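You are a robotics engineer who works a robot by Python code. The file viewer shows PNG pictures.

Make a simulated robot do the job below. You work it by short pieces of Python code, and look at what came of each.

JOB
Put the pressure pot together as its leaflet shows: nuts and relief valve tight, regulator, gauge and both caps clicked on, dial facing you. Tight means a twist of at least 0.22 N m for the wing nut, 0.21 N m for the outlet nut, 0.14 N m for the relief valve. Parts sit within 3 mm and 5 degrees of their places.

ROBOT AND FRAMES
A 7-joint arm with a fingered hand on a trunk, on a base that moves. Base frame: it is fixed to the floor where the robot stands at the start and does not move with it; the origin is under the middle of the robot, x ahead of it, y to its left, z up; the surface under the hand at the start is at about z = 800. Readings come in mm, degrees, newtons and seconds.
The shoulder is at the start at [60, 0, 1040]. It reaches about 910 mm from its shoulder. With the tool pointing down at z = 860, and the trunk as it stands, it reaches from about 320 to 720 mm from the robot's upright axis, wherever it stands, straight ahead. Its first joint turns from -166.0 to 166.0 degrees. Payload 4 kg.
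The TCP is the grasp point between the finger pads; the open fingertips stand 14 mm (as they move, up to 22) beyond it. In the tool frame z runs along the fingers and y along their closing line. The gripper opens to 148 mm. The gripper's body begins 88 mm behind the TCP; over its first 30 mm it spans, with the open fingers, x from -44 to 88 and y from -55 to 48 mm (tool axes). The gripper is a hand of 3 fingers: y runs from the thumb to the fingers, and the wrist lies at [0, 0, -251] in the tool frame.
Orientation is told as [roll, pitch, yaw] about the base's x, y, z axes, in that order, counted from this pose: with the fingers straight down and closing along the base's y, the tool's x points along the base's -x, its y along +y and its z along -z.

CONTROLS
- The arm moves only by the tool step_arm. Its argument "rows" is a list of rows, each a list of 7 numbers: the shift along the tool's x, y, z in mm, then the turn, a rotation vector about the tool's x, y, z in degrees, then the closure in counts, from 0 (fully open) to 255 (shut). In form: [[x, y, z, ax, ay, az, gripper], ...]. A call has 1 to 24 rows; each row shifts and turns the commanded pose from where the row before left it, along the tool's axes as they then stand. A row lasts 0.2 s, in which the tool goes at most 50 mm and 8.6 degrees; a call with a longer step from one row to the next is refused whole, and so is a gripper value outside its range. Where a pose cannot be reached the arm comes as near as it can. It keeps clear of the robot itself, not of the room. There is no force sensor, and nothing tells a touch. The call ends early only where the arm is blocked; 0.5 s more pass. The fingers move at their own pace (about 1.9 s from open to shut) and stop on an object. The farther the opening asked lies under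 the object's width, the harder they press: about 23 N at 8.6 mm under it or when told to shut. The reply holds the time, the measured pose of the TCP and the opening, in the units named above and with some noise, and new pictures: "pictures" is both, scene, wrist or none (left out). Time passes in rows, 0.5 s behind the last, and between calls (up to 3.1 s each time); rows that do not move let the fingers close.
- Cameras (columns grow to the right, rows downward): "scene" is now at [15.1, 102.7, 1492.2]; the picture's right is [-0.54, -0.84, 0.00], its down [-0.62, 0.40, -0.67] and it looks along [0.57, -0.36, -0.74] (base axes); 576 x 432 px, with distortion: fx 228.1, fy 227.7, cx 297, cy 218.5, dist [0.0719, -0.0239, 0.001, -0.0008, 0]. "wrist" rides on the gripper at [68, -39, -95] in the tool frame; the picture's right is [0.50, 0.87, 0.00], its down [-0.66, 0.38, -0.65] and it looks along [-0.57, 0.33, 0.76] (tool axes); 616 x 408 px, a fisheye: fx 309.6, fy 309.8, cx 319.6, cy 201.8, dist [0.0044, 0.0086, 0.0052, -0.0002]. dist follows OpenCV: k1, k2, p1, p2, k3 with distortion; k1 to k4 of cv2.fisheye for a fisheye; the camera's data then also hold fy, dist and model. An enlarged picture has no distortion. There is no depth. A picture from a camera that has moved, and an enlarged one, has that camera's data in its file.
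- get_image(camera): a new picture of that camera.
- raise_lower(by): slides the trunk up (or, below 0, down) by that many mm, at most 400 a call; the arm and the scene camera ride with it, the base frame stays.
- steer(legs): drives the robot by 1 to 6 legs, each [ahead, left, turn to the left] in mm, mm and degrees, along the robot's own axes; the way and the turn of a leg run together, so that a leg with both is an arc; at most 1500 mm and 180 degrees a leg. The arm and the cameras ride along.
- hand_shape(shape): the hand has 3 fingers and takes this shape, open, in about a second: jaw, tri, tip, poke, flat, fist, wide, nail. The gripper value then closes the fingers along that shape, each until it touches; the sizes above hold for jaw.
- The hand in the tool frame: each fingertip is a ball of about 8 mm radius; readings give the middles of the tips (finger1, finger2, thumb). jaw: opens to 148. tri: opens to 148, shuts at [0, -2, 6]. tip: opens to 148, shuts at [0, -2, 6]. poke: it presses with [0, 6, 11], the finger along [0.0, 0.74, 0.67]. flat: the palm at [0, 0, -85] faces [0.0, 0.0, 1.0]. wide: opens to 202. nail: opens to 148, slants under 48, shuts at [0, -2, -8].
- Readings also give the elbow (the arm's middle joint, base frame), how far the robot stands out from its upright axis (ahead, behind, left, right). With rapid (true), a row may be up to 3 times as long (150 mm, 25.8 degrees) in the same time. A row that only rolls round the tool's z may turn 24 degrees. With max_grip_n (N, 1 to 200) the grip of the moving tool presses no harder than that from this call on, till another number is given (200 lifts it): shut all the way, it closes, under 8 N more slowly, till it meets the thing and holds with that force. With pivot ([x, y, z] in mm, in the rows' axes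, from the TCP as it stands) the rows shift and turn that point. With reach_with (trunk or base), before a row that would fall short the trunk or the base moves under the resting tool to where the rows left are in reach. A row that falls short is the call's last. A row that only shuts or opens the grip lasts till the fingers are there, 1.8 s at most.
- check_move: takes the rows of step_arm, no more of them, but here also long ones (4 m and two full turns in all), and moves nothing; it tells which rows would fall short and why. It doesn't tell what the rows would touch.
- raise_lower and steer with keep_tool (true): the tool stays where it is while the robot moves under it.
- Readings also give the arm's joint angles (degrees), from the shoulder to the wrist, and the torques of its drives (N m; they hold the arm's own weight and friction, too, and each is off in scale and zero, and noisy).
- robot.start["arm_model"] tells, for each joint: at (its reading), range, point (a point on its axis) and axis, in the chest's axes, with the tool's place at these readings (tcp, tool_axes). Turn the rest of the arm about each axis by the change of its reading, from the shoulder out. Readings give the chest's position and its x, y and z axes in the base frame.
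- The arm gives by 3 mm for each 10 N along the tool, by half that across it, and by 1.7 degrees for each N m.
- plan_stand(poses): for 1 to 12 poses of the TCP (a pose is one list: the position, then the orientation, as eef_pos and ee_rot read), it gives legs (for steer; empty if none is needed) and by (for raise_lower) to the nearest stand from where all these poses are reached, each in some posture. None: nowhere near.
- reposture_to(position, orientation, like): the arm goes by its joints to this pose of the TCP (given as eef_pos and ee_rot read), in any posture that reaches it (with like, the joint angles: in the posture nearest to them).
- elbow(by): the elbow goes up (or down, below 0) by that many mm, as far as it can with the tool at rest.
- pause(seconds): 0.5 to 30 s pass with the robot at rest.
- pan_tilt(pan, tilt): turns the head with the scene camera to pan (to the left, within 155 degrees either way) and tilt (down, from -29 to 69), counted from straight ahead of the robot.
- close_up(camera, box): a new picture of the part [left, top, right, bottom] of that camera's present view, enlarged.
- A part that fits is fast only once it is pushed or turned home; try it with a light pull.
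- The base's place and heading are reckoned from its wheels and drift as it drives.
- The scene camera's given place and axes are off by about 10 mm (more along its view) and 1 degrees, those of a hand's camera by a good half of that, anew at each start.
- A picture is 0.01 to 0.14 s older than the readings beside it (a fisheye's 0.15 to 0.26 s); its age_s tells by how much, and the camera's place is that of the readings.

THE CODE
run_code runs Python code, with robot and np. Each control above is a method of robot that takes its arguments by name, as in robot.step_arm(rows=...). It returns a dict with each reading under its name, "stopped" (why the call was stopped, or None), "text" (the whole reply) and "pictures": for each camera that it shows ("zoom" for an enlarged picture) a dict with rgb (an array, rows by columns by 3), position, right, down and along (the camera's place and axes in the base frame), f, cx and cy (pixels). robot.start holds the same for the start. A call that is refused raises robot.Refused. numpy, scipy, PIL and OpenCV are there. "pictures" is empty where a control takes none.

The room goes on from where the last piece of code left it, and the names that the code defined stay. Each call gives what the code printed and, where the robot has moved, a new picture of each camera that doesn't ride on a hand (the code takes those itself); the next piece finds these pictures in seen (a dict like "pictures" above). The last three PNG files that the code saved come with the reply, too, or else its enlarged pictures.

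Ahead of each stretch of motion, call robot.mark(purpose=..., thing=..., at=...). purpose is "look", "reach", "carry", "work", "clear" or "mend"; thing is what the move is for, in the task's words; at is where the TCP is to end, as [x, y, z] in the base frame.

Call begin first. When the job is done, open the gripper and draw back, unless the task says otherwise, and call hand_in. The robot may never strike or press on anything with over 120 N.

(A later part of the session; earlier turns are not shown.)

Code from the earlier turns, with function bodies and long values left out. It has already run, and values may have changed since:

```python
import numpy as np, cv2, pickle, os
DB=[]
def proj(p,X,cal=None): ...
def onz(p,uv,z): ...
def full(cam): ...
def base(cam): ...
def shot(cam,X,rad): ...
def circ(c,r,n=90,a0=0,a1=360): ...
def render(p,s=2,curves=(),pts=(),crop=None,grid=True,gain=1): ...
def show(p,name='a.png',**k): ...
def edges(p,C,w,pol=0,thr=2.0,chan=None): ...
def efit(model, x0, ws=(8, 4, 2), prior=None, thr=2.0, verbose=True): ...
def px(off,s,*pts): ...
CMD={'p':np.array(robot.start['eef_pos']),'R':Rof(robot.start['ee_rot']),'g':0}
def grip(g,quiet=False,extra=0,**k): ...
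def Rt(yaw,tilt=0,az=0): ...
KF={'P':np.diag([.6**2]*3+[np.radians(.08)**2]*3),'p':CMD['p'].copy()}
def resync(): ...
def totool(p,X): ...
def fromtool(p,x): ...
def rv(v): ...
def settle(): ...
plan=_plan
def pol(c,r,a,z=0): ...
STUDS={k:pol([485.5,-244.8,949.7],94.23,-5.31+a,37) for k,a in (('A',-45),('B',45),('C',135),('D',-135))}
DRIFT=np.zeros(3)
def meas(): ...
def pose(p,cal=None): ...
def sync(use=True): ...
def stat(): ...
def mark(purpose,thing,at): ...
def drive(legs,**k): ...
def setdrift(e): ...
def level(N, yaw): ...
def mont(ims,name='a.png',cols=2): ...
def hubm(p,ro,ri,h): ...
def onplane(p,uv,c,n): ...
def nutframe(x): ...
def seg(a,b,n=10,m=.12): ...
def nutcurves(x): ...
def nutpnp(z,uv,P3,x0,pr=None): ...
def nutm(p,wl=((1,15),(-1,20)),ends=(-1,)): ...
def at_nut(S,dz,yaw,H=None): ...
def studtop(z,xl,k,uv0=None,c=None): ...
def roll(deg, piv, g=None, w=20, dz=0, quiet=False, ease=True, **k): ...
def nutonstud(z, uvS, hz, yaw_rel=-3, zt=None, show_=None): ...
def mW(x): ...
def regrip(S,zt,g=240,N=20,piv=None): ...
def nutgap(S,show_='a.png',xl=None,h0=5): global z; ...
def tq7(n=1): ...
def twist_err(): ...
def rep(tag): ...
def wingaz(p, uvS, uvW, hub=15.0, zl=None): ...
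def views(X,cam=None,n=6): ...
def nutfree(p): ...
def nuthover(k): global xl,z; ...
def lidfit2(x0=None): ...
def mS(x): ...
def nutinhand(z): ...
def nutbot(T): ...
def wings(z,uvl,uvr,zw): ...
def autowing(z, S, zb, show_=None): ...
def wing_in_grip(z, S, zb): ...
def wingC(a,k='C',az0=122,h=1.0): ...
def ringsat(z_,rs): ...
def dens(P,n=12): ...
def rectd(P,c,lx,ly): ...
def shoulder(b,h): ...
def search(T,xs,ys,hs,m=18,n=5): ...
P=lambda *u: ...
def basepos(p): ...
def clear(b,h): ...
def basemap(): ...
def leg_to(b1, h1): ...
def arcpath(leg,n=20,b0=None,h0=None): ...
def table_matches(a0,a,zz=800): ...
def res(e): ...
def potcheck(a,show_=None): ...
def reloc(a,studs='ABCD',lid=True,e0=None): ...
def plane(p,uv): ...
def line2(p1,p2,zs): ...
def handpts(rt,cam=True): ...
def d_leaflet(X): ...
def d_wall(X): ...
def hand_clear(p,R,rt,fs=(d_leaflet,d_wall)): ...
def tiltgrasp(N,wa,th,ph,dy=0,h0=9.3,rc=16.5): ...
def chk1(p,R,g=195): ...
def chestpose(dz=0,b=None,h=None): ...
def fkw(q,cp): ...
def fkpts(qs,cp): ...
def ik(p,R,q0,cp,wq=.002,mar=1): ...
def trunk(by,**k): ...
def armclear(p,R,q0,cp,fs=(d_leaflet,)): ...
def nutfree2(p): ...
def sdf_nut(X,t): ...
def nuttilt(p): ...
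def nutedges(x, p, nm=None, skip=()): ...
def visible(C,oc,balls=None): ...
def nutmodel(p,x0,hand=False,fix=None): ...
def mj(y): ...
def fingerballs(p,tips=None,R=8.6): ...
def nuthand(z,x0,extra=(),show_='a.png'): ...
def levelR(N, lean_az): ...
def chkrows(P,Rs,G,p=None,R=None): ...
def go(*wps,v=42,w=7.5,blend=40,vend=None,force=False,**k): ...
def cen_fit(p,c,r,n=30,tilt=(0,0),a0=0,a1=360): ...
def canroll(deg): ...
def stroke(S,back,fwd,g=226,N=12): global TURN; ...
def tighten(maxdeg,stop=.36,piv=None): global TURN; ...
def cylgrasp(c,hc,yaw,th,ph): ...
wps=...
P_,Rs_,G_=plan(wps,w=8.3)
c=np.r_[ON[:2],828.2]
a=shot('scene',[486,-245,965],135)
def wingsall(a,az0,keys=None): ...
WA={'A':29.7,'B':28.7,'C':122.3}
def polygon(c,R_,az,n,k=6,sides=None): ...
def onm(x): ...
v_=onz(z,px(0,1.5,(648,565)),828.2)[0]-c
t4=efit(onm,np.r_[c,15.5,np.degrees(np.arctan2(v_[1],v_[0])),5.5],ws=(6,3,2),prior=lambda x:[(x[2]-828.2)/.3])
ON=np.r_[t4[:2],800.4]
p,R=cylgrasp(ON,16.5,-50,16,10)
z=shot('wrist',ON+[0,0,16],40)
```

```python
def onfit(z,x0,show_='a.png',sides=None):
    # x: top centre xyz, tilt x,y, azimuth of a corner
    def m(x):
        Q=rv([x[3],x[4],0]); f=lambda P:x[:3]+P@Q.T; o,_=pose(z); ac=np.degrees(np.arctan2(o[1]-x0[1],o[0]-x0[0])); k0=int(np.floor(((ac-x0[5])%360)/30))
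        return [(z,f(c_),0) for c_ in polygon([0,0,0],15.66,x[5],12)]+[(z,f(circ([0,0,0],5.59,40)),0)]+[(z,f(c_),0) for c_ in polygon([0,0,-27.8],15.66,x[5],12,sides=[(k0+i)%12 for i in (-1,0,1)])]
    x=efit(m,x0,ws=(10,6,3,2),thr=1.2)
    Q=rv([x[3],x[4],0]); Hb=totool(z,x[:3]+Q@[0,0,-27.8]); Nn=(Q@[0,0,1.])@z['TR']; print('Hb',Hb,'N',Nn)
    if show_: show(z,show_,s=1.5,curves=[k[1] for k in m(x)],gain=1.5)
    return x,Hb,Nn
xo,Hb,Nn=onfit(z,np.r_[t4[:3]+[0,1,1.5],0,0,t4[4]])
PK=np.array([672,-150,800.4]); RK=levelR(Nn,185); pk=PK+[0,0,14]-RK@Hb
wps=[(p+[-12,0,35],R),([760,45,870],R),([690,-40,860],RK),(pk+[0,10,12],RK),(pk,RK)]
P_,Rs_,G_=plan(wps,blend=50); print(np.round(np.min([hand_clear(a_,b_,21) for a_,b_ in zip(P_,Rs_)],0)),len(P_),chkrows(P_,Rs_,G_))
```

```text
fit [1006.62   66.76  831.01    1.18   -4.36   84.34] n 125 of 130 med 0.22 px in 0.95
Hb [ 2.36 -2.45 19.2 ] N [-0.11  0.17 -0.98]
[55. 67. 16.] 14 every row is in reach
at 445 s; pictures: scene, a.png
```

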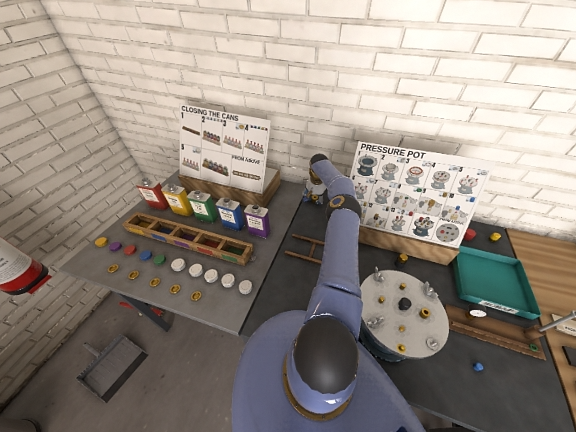

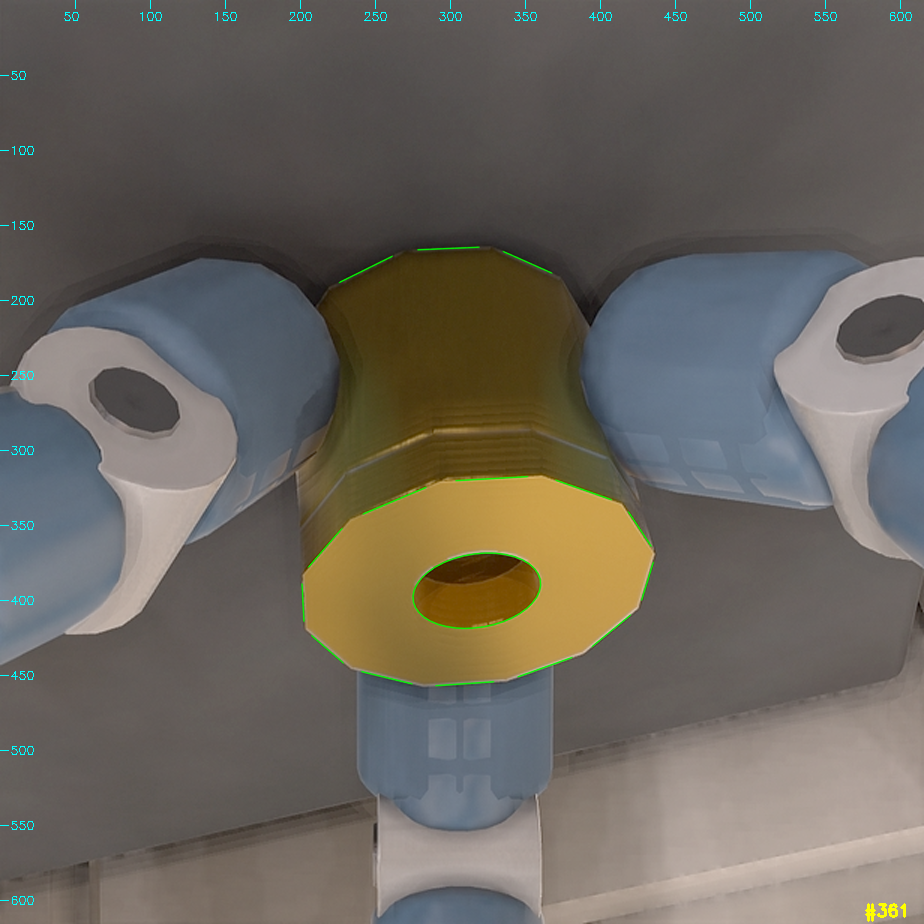

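```python
def d_cyl(X,c,r,z0,z1):
    dr=np.hypot(X[:,0]-c[0],X[:,1]-c[1])-r; dz=np.maximum(z0-X[:,2],X[:,2]-z1)
    return np.where((dr>0)&(dz>0),np.hypot(dr,dz),np.maximum(dr,dz))
OBST={'flange':([485.3,-244.5],111,938,963),'body':([485.5,-244.8],88,800,940),'foot':([485.5,-244.8],100,800,815),'knob':([484.7,-243.8],13,963,1002),
      **{'wn'+k:(STUDS[k][:2],21,963,989.5) for k in 'ABCD'},'G':([536.4,-248.5],5.5,963,980),'R':([489.3,-191.9],5.5,963,980),'V':([429.9,-239.3],4,963,975),'O':([480.2,-295.6],9.5,963,981),'pin':([391.9,-236.1],3.5,963,975),
      'reg':([736.8,-309.3],15,800,850),'tube':([573,-663],7,800,1013),'holder':([575.6,-665.9],18,800,852),'gauge':([587,-503],23,806,877),'blue':([445.6,-491.8],10,800,825)}
def clearall(p,R,rt,skip=(),n=3):
    H=handpts(rt); X=p+H[:,:3]@R.T; D_={k:float(np.min(d_cyl(X,*v)-H[:,3])) for k,v in OBST.items() if k not in skip}
    D_['leaflet']=float(np.min(d_leaflet(X)-H[:,3])); D_['wall']=float(np.min(d_wall(X)-H[:,3])); D_['table']=float(np.min(X[:,2]-H[:,3]-800))
    return D_
def pathclear(wps,rt,skip=(),n=5,**k):
    P_,Rs_,G_=plan(wps,**k); L=[clearall(a_,b_,rt if rt else 8+(148*(1-g/255))/2,skip) for a_,b_,g in zip(P_,Rs_,G_)]
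    M={k_:min(l[k_] for l in L) for k_ in L[0]}; out=sorted((round(v,1),k_) for k_,v in M.items())[:n]; print(len(P_),out); return out
PK=np.array([692,-148,800.4]); pk=PK+[0,0,8]-RK@Hb
wps=[(p+[-12,0,35],R),([770,45,870],R),([705,-40,860],RK),(pk+[0,10,16],RK),(pk,RK)]
o_=pathclear(wps,21,blend=50); assert o_[1][0]>25
mark('carry','outlet nut',pk+[0,0,-8])
go(*wps,blend=50,vend=5); settle(); sync()
z=shot('wrist',fromtool(base('wrist'),[0,0,6]),40)
Q=CMD['R']@DB[361]['TR'].T; az_=xo[5]+np.degrees(np.arctan2(Q[1,0],Q[0,0]))
xo2,Hb2,Nn2=onfit(z,np.r_[fromtool(z,Hb+27.8*Nn),0,0,az_]); print(fromtool(z,Hb2))
```

```text
14 [(10.1, 'table'), (36.9, 'flange'), (39.4, 'wnB'), (44.1, 'leaflet'), (54.8, 'body')]
t 447.7 pos [ 691.69 -148.73  828.  ] rot [  9.8   -5.9  -53.61] err [0.2  0.03 0.12] [ 0.14  0.1  -0.1 ] gap 31.8 g 218 
  q [-74.9, -47.5, -128.9, 127.6, -79.6, 30.1, 15.0] tq [-0.42, 13.53, 4.43, -2.63, -0.18, -0.07, 0.0] 
  tips [[17.9, 8.8, 4.5], [-18.0, 9.6, 5.0], [0.7, -21.4, 4.9]] chest [259.7, -99.5, 1106.7] 
fit [ 691.66 -148.65  836.42    0.86   -1.9    81.56] n 128 of 130 med 0.20 px in 0.91
Hb [ 1.77 -2.14 19.01] N [-0.1   0.13 -0.99]
[ 692.58 -148.23  808.64]
at 448 s; pictures: scene, a.png
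```

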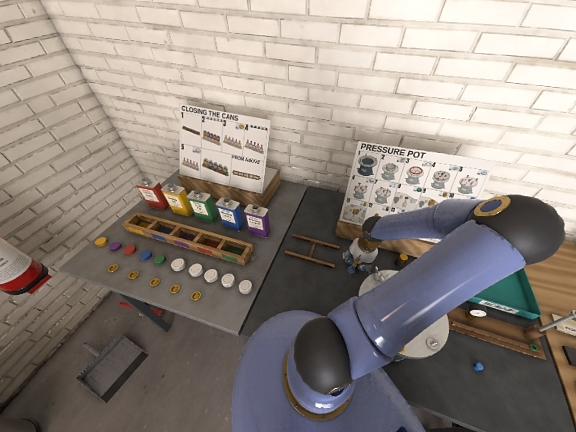

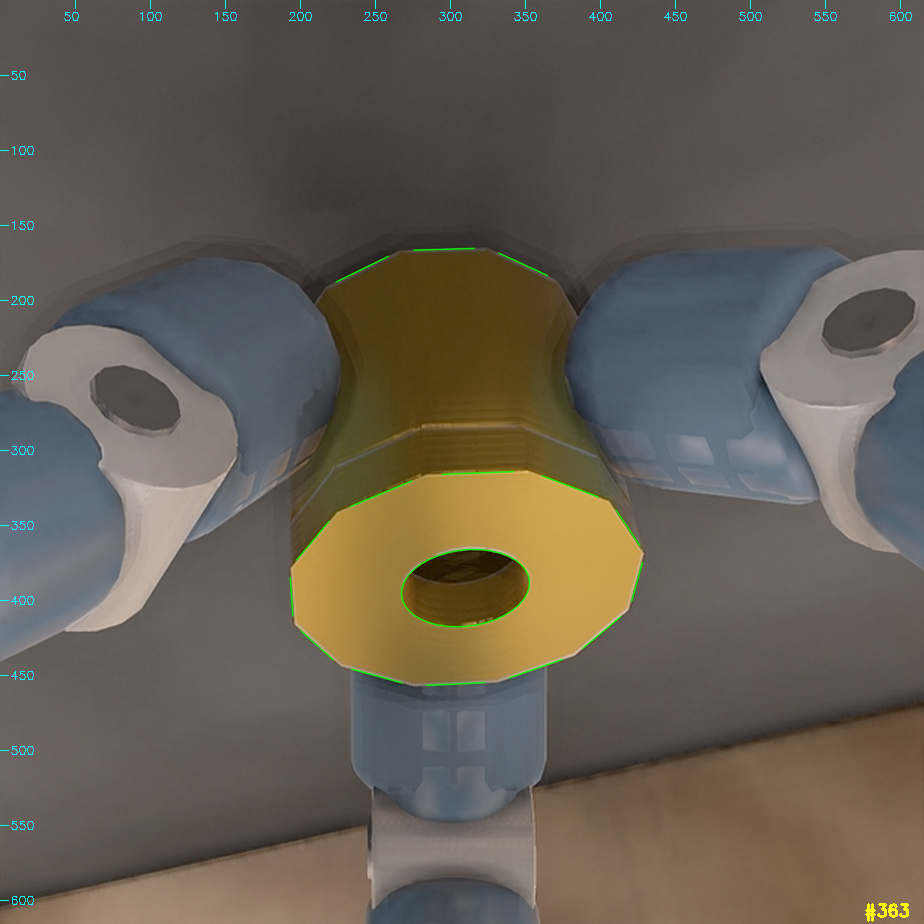

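```python
b_=fromtool(z,Hb2); RK=levelR(Nn2,185); pk=np.r_[b_[:2],799.8]-RK@Hb2
go((pk,RK),v=5,vend=2,quiet=True)
mark('clear','outlet nut',[700,-150,1075])
grip(176,quiet=True); settle()
z=shot('wrist',np.r_[b_[:2],815],40); xo3,_,_=onfit(z,np.r_[b_[:2],828.2,0,0,xo2[5]]); PK=np.r_[xo3[:2],xo3[2]-27.8]; ONAZ=xo3[5]
assert np.hypot(*xo3[3:5])<3
OBST['onut']=(PK[:2],16,800,829)
wps=[(pk+[0,0,45],RK,176),([705,-150,960],Rt(-50,4,10),180),([700,-155,1075],Rt(-50),190)]
pathclear(wps,None,skip=('onut',)); go(*wps,quiet=True); sync(); stat()
l1=leg_to([112,-135],15); A1=arcpath(l1); 
b1,h1=A1[-1]; d=rv([0,0,-h1])[:2,:2]@(np.array([88,-375])-b1); t=np.radians(-20-h1); v=np.linalg.solve(np.array([[np.sin(t),np.cos(t)-1],[1-np.cos(t),np.sin(t)]])/t,d); l2=[float(v[0]),float(v[1]),float(-20-h1)]
A2=arcpath(l2,b0=b1,h0=h1); print(l1,l2); print(np.round([clear(b,h) for b,h in A1[::2]+A2[::2]]).T)
```

```text
fit [ 693.5  -148.58  827.8    -0.28   -0.08   84.76] n 127 of 130 med 0.10 px in 0.98
Hb [ 0.77 -1.73 18.96] N [-0.09  0.14 -0.99]
8 [(22.4, 'table'), (28.9, 'wnB'), (29.2, 'flange'), (51.5, 'body'), (51.9, 'leaflet')]
t 453.5 pos [ 700.52 -154.68 1073.8 ] rot [ -0.1   -0.2  -49.81] err [ 0.42  0.2  -0.98] [-0.18 -0.04  0.15] gap 37.4 g 190 
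  q [-60.5, -35.5, -96.5, 103.2, -36.7, 75.6, -21.6] tq [-0.24, 9.48, 4.29, -5.35, -0.08, 0.05, 0.03] 
  tips [[23.5, 13.2, 6.0], [-23.2, 12.4, 6.4], [0.4, -27.1, 5.6]] chest [259.7, -99.1, 1106.8] 
[-146.79204106610683, 42.83119794237238, -30.50378434475349] [-13.720845674394335, -244.60388356236695, -35.0]
[[ 17.  22.  25.  32.  39.  46.  55.  63.  72.  81.  70.  51.  36.  27.  21.  22.  26.  39.  51.  71.]
 [ 22.  34.  46.  57.  67.  77.  86.  95. 105. 115. 121. 144. 154. 163. 177. 195. 220. 250. 279. 292.]
 [161. 158. 155. 160. 172. 182. 190. 195. 205. 221. 215. 198. 167. 139. 121. 109. 103.  96.  74.  73.]
 [480. 491. 499. 502. 506. 512. 518. 521. 525. 532. 519. 492. 467. 442. 418. 394. 375. 355. 341. 331.]]
at 454 s; pictures: scene, a.png
```

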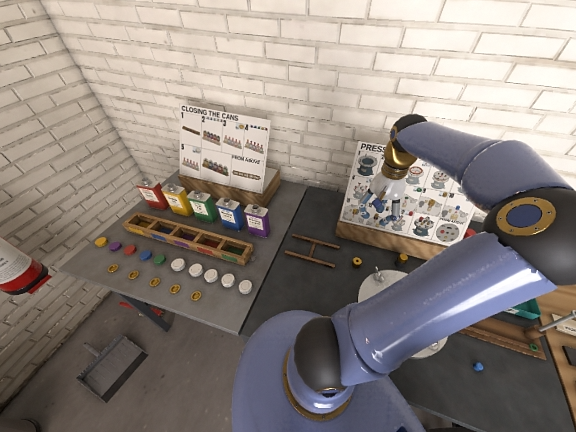

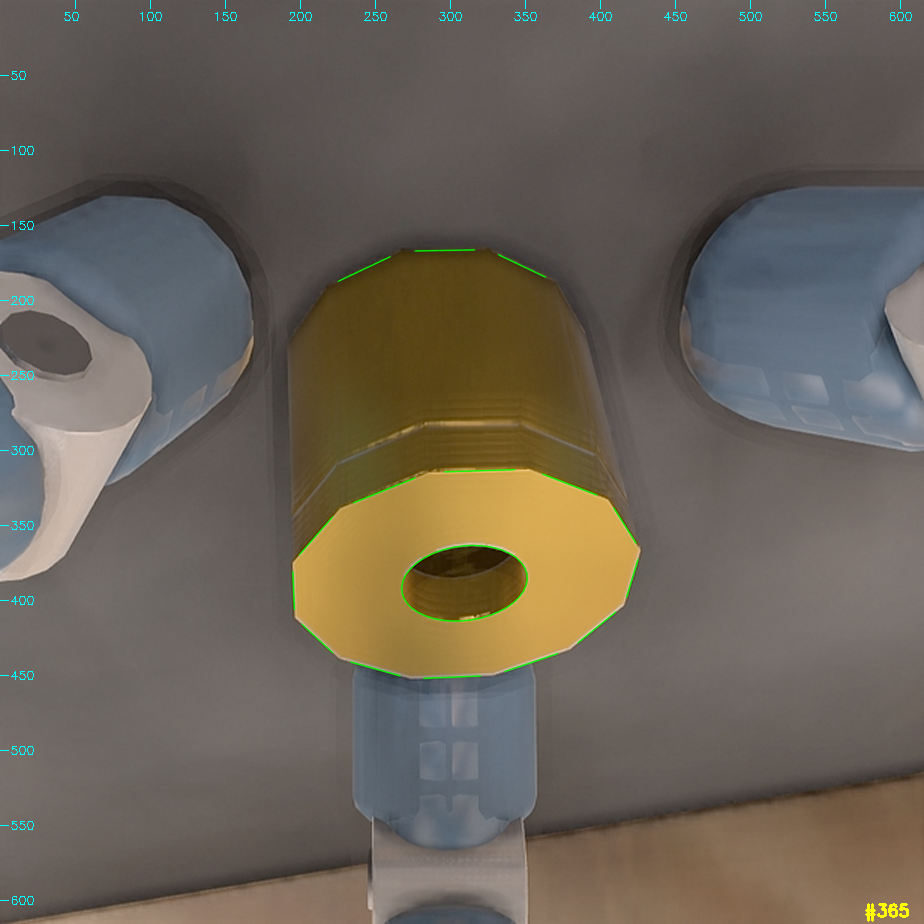

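```python
import inspect
print(l1,l2, basemap(), CMD, DRIFT)
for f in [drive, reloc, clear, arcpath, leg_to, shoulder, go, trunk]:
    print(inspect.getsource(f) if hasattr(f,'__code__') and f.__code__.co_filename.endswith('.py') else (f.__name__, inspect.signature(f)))
```

```text
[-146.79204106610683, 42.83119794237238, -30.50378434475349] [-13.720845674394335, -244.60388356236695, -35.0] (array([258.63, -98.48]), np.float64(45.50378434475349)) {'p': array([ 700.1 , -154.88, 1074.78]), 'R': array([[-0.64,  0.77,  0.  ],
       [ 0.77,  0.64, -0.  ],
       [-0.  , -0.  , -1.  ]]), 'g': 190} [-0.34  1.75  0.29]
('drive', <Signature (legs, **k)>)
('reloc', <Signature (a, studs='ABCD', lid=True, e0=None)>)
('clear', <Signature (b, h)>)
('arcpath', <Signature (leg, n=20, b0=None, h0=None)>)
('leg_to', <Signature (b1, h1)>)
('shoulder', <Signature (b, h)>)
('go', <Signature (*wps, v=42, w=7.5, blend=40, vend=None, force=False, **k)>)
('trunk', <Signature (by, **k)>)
at 454 s; pictures: none, as the robot has not moved
```

```python
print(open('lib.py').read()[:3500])
a=full('scene'); show(a,'a.png',s=2.5)
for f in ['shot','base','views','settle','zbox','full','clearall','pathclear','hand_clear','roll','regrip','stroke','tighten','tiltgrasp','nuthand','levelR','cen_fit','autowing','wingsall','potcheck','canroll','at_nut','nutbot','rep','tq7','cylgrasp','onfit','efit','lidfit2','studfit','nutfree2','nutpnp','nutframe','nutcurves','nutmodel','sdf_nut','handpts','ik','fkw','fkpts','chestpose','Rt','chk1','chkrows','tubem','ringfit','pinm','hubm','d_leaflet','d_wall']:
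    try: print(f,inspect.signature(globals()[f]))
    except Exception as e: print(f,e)
print(OBST)
```

```text
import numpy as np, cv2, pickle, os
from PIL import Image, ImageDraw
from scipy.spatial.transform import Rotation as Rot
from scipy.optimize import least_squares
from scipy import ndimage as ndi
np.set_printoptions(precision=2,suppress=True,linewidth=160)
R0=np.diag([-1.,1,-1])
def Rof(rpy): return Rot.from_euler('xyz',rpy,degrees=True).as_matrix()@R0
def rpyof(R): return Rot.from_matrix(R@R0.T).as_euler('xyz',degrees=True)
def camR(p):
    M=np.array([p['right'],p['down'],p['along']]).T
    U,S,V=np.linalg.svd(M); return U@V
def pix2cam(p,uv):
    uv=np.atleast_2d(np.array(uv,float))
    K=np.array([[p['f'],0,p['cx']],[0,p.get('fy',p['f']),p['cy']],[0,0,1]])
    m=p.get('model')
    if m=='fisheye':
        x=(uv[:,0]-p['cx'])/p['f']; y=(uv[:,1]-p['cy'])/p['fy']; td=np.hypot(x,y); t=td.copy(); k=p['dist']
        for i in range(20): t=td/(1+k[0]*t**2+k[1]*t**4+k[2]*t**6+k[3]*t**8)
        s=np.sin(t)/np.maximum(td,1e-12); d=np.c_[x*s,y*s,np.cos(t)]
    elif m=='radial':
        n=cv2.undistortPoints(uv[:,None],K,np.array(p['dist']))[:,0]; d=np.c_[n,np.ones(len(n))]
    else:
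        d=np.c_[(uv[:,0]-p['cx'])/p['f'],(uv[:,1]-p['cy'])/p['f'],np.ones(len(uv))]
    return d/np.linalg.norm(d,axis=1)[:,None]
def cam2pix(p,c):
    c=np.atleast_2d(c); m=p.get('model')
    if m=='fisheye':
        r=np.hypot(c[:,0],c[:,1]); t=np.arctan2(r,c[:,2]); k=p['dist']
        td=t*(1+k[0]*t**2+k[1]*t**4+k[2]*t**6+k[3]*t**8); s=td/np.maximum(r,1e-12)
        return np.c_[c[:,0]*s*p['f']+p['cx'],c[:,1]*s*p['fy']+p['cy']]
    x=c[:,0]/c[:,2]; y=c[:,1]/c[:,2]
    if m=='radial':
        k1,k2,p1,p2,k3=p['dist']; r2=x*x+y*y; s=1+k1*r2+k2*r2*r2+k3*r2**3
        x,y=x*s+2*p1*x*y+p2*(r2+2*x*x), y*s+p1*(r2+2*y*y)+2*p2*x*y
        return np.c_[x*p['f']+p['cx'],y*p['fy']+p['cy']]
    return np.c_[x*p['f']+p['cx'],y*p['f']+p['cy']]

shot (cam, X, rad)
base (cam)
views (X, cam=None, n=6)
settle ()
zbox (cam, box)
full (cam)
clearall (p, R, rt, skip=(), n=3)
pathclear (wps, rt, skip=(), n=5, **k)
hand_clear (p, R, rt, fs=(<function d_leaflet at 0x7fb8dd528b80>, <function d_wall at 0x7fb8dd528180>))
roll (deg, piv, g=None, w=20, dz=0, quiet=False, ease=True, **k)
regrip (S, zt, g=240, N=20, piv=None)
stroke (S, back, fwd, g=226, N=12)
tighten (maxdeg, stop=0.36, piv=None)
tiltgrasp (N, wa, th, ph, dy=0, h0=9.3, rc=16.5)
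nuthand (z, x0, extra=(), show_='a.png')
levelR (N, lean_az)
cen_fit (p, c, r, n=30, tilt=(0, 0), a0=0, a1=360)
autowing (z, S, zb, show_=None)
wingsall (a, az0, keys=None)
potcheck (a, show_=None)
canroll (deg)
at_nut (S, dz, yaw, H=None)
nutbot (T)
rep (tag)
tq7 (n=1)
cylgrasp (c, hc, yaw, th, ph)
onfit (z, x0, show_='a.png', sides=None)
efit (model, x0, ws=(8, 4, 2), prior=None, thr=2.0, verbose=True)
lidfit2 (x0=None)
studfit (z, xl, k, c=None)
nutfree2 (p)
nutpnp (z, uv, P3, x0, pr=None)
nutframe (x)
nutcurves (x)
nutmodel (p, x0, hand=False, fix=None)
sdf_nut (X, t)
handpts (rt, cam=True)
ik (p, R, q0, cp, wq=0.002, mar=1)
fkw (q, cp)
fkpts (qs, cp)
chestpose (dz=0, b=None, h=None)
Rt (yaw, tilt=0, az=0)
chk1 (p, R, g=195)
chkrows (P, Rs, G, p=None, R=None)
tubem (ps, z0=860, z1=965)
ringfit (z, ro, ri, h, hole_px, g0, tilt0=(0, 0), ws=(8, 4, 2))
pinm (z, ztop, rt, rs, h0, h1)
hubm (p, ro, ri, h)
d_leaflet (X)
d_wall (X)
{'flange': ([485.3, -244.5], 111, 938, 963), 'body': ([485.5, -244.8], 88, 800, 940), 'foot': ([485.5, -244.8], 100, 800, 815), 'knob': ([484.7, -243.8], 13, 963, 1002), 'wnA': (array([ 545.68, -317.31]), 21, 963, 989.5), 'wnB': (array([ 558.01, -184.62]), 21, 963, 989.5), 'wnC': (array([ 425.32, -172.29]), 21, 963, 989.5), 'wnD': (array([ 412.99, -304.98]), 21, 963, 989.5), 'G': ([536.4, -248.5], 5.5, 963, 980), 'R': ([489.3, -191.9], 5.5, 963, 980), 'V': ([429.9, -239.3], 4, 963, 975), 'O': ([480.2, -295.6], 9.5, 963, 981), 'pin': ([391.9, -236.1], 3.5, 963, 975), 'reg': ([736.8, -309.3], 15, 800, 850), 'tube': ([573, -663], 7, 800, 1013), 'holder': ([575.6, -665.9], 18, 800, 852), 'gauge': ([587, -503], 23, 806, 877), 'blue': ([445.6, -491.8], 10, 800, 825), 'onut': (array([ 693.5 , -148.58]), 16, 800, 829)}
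at 454 s; pictures: a.png
```

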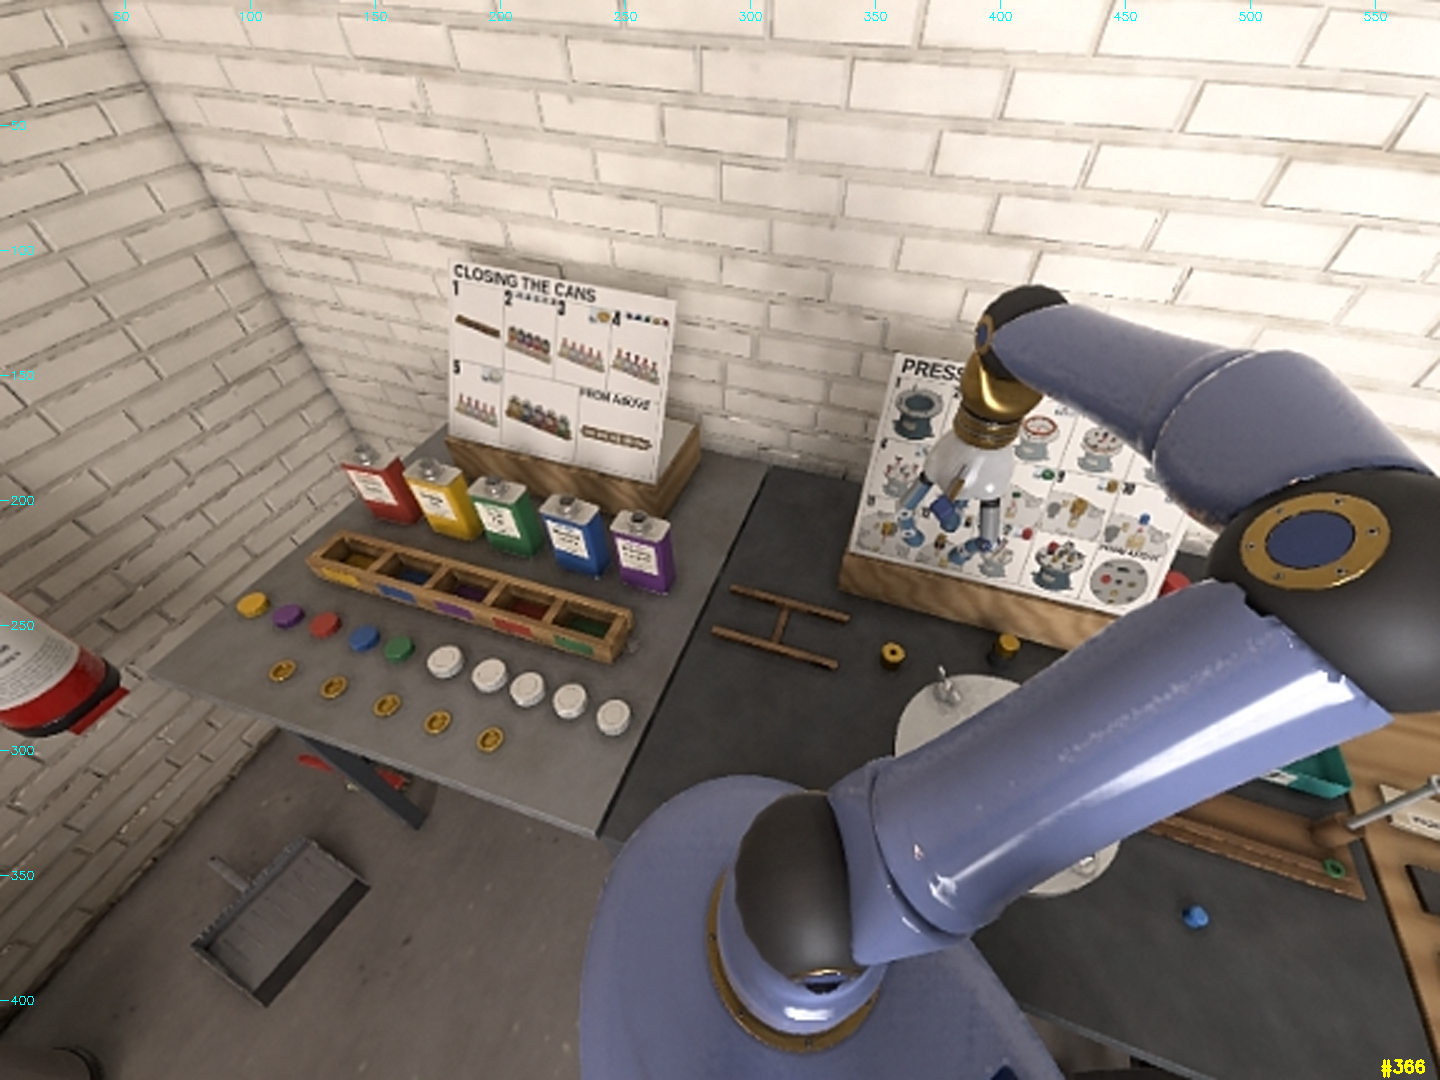

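```python
c=[p for p in DB if p['cam']=='scene' and p.get('model')=='radial']
print([(p['id'],p['n']) for p in c])
mont([render(c[0],s=1.6),render(c[1],s=1.6),render(c[-3],s=1.6),render(c[-2],s=1.6)],'a.png')
print(arcpath(l1)[-1])
```

```text
[(0, 0), (17, 1), (24, 2), (37, 3), (49, 6), (60, 12), (62, 13), (76, 16), (85, 18), (89, 19), (102, 28), (107, 31), (118, 41), (123, 43), (125, 46), (131, 50), (154, 76), (169, 89), (173, 93), (177, 97), (179, 99), (186, 107), (192, 110), (217, 128), (233, 162), (259, 190), (268, 197), (295, 228), (300, 230), (303, 231), (307, 231), (311, 232), (313, 232), (315, 233), (320, 234), (331, 244), (335, 246), (339, 248), (354, 293), (358, 295), (366, 304)]
(array([ 112., -135.]), np.float64(15.0))
at 454 s; pictures: a.png
```

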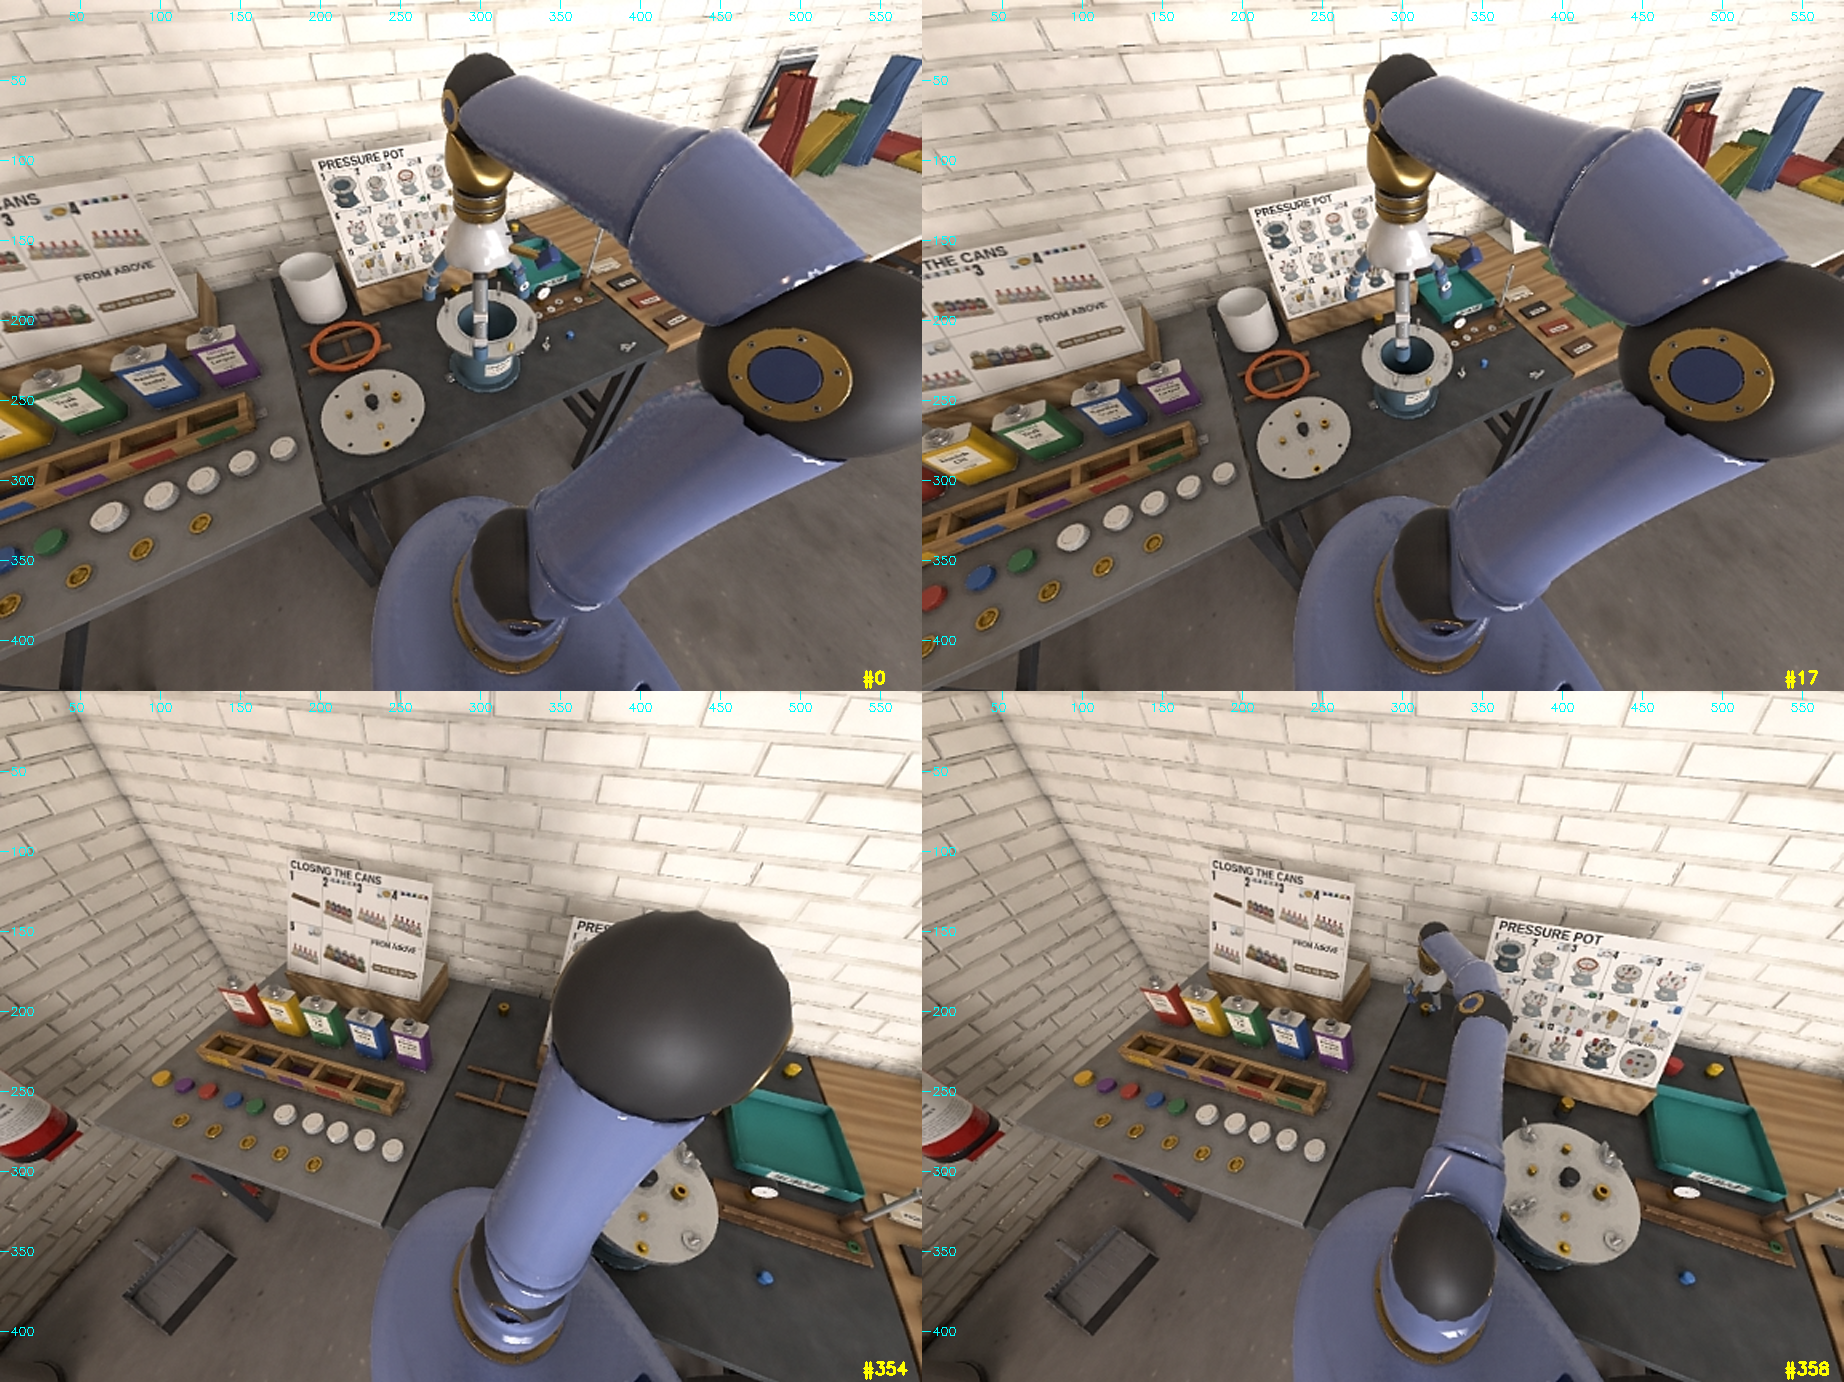

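```python
mark('reach','wing nut',[960,-545,815])
r=drive([[float(v) for v in l1]],keep_tool=True)
resync(); CMD['p'],CMD['R']=meas(); KF['p']=CMD['p'].copy()
print(basemap())
l2=leg_to([88,-375],-20); print(l2)
for b,h in arcpath(l2,n=8): print(b,h,clear(b,h))
```

```text
base (map) [ 111.21 -134.11    0.  ] 14.916004044253238 None
t 458.5 pos [ 700.42 -154.28 1073.7 ] rot [ -0.3   -0.1  -50.21] err [ 0.32  0.59 -1.08] [-0.23  0.18 -0.25] gap 37.4 g 190 
  q [-124.9, -50.1, -108.8, 72.2, -46.8, 87.9, -15.5] tq [0.04, 15.74, 5.19, -4.82, -0.04, 0.03, 0.01] 
  tips [[23.5, 13.2, 6.0], [-23.2, 12.4, 6.4], [0.4, -27.1, 5.6]] chest [112.1, -134.0, 1106.4] 
(array([ 111.21, -134.11]), np.float64(14.916004044253238))
[-12.698445516388903, -245.460032525883, -34.91600404425324]
[ 116.98 -168.74] 9.928003466502776 (np.float64(55.04626680300359), np.float64(139.6621707810534), np.float64(202.80100566179595), np.float64(496.8834674015687))
[ 119.72 -203.73] 4.940002888752312 (np.float64(34.74803333397293), np.float64(155.93232963236008), np.float64(160.80447006806887), np.float64(462.2739401531659))
[ 119.4  -238.83] -0.04799768899814971 (np.float64(22.288635557664236), np.float64(171.45140853873446), np.float64(127.93430618145027), np.float64(428.54252412814714))
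[ 116.03 -273.77] -5.035998266748614 (np.float64(22.23286404112588), np.float64(193.15350202093526), np.float64(110.71682533318061), np.float64(396.5237547757284))
[ 109.64 -308.29] -10.023998844499072 (np.float64(30.275834837985002), np.float64(227.6516561333138), np.float64(101.17933109371549), np.float64(369.5544332408977))
[ 100.27 -342.11] -15.011999422249538 (np.float64(45.488727031456705), np.float64(269.93559085261296), np.float64(80.1059722669396), np.float64(345.30990493798475))
[  88. -375.] -20.000000000000004 (np.float64(70.57907489652129), np.float64(292.4185818299878), np.float64(73.29593005444146), np.float64(331.2972679471988))
at 458 s; pictures: scene
```

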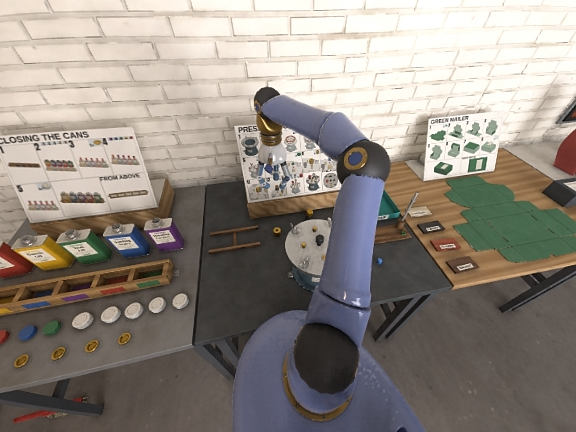

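```python
r=drive([[float(v) for v in l2]])
a=full('scene'); show(a,'a.png',s=2.5)
z=shot('scene',[960,-590,810],130); show(z,'b.png',s=1.5)
```

```text
base (map) [  87.1  -374.04    0.  ] -19.780827357366054 None
t 460.8 pos [ 558.87 -727.99 1074.9 ] rot [ -0.2   -0.2  -84.81] err [-1.18 -1.98  1.2 ] [-0.09 -0.11  0.1 ] gap 37.4 g 190 
  q [-124.9, -50.1, -108.8, 72.3, -46.8, 87.9, -15.5] tq [0.02, 16.48, 5.3, -4.63, -0.02, 0.04, -0.02] 
  tips [[24.4, 13.0, 5.7], [-23.2, 12.4, 6.4], [0.4, -27.1, 5.6]] chest [86.8, -373.8, 1106.8]
at 461 s; pictures: scene, a.png, b.png
```

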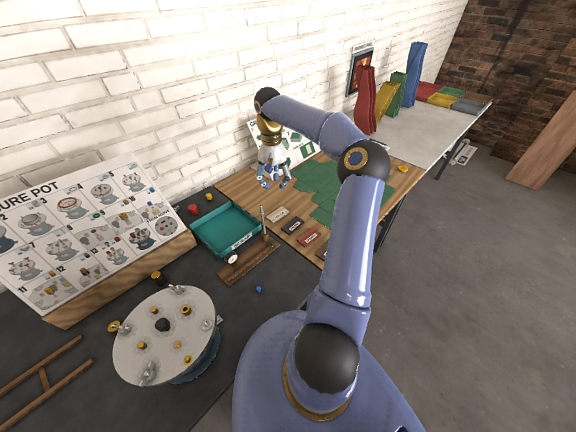

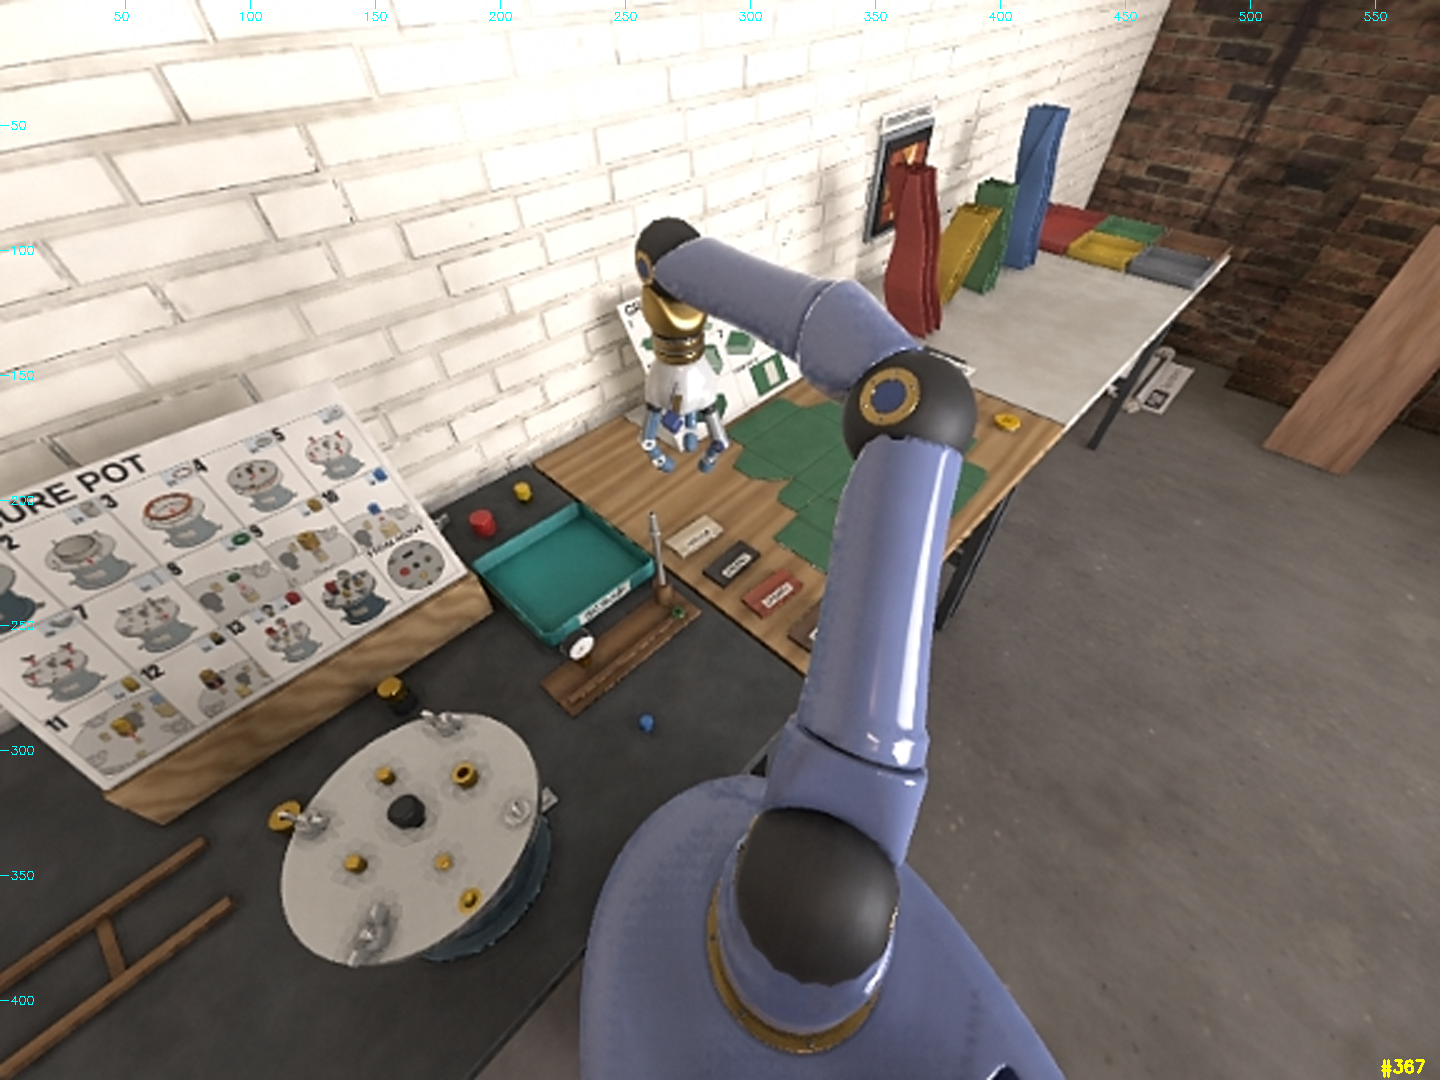

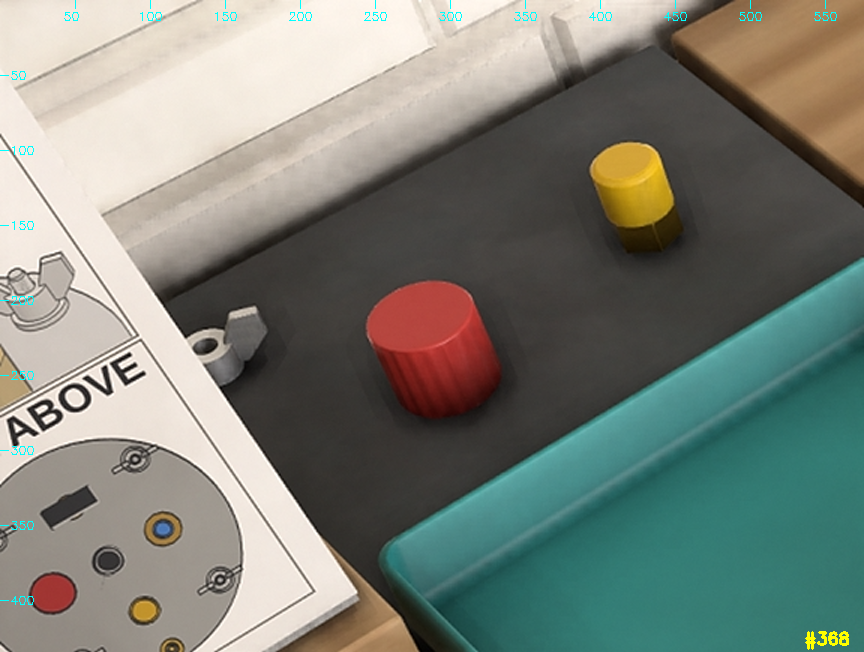

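```python
zp=shot('scene',[486,-245,965],135)
print(reloc(zp,studs='ABCD',lid=False)); print(DRIFT, basemap())
print(potcheck(zp,'a.png'))
print(WA)
print(wingsall(zp,WA))
z1=shot('scene',[975,-535,812],50); show(z1,'b.png',s=1.5)
print(onz(DB[368],px(0,1.5,(204,347)),812))
```

```text
fit [ 1.88 -0.84 -0.03] n 90 of 120 med 0.08 px in 0.94
<function reloc.<locals>.m at 0x7fb8dd65c860>
[ 1.88 -0.84 -0.03] (array([  88.62, -374.43]), np.float64(-20.095136586565165))
lid [-0.01  0.03]
A [0.06 0.03]
B [ 0.02 -0.02]
C [0. 0.]
D [-0.03 -0.01]
(array([ 484.64, -243.77]), {'A': array([ 545.74, -317.28]), 'B': array([ 558.03, -184.64]), 'C': array([ 425.32, -172.29]), 'D': array([ 412.96, -304.99])})
{'A': 29.7, 'B': 28.7, 'C': 122.3}
{'A': 29.5, 'B': 28.1, 'C': 123.2}
[[1012.6  -538.78  812.  ]]
at 461 s; pictures: a.png, b.png
```

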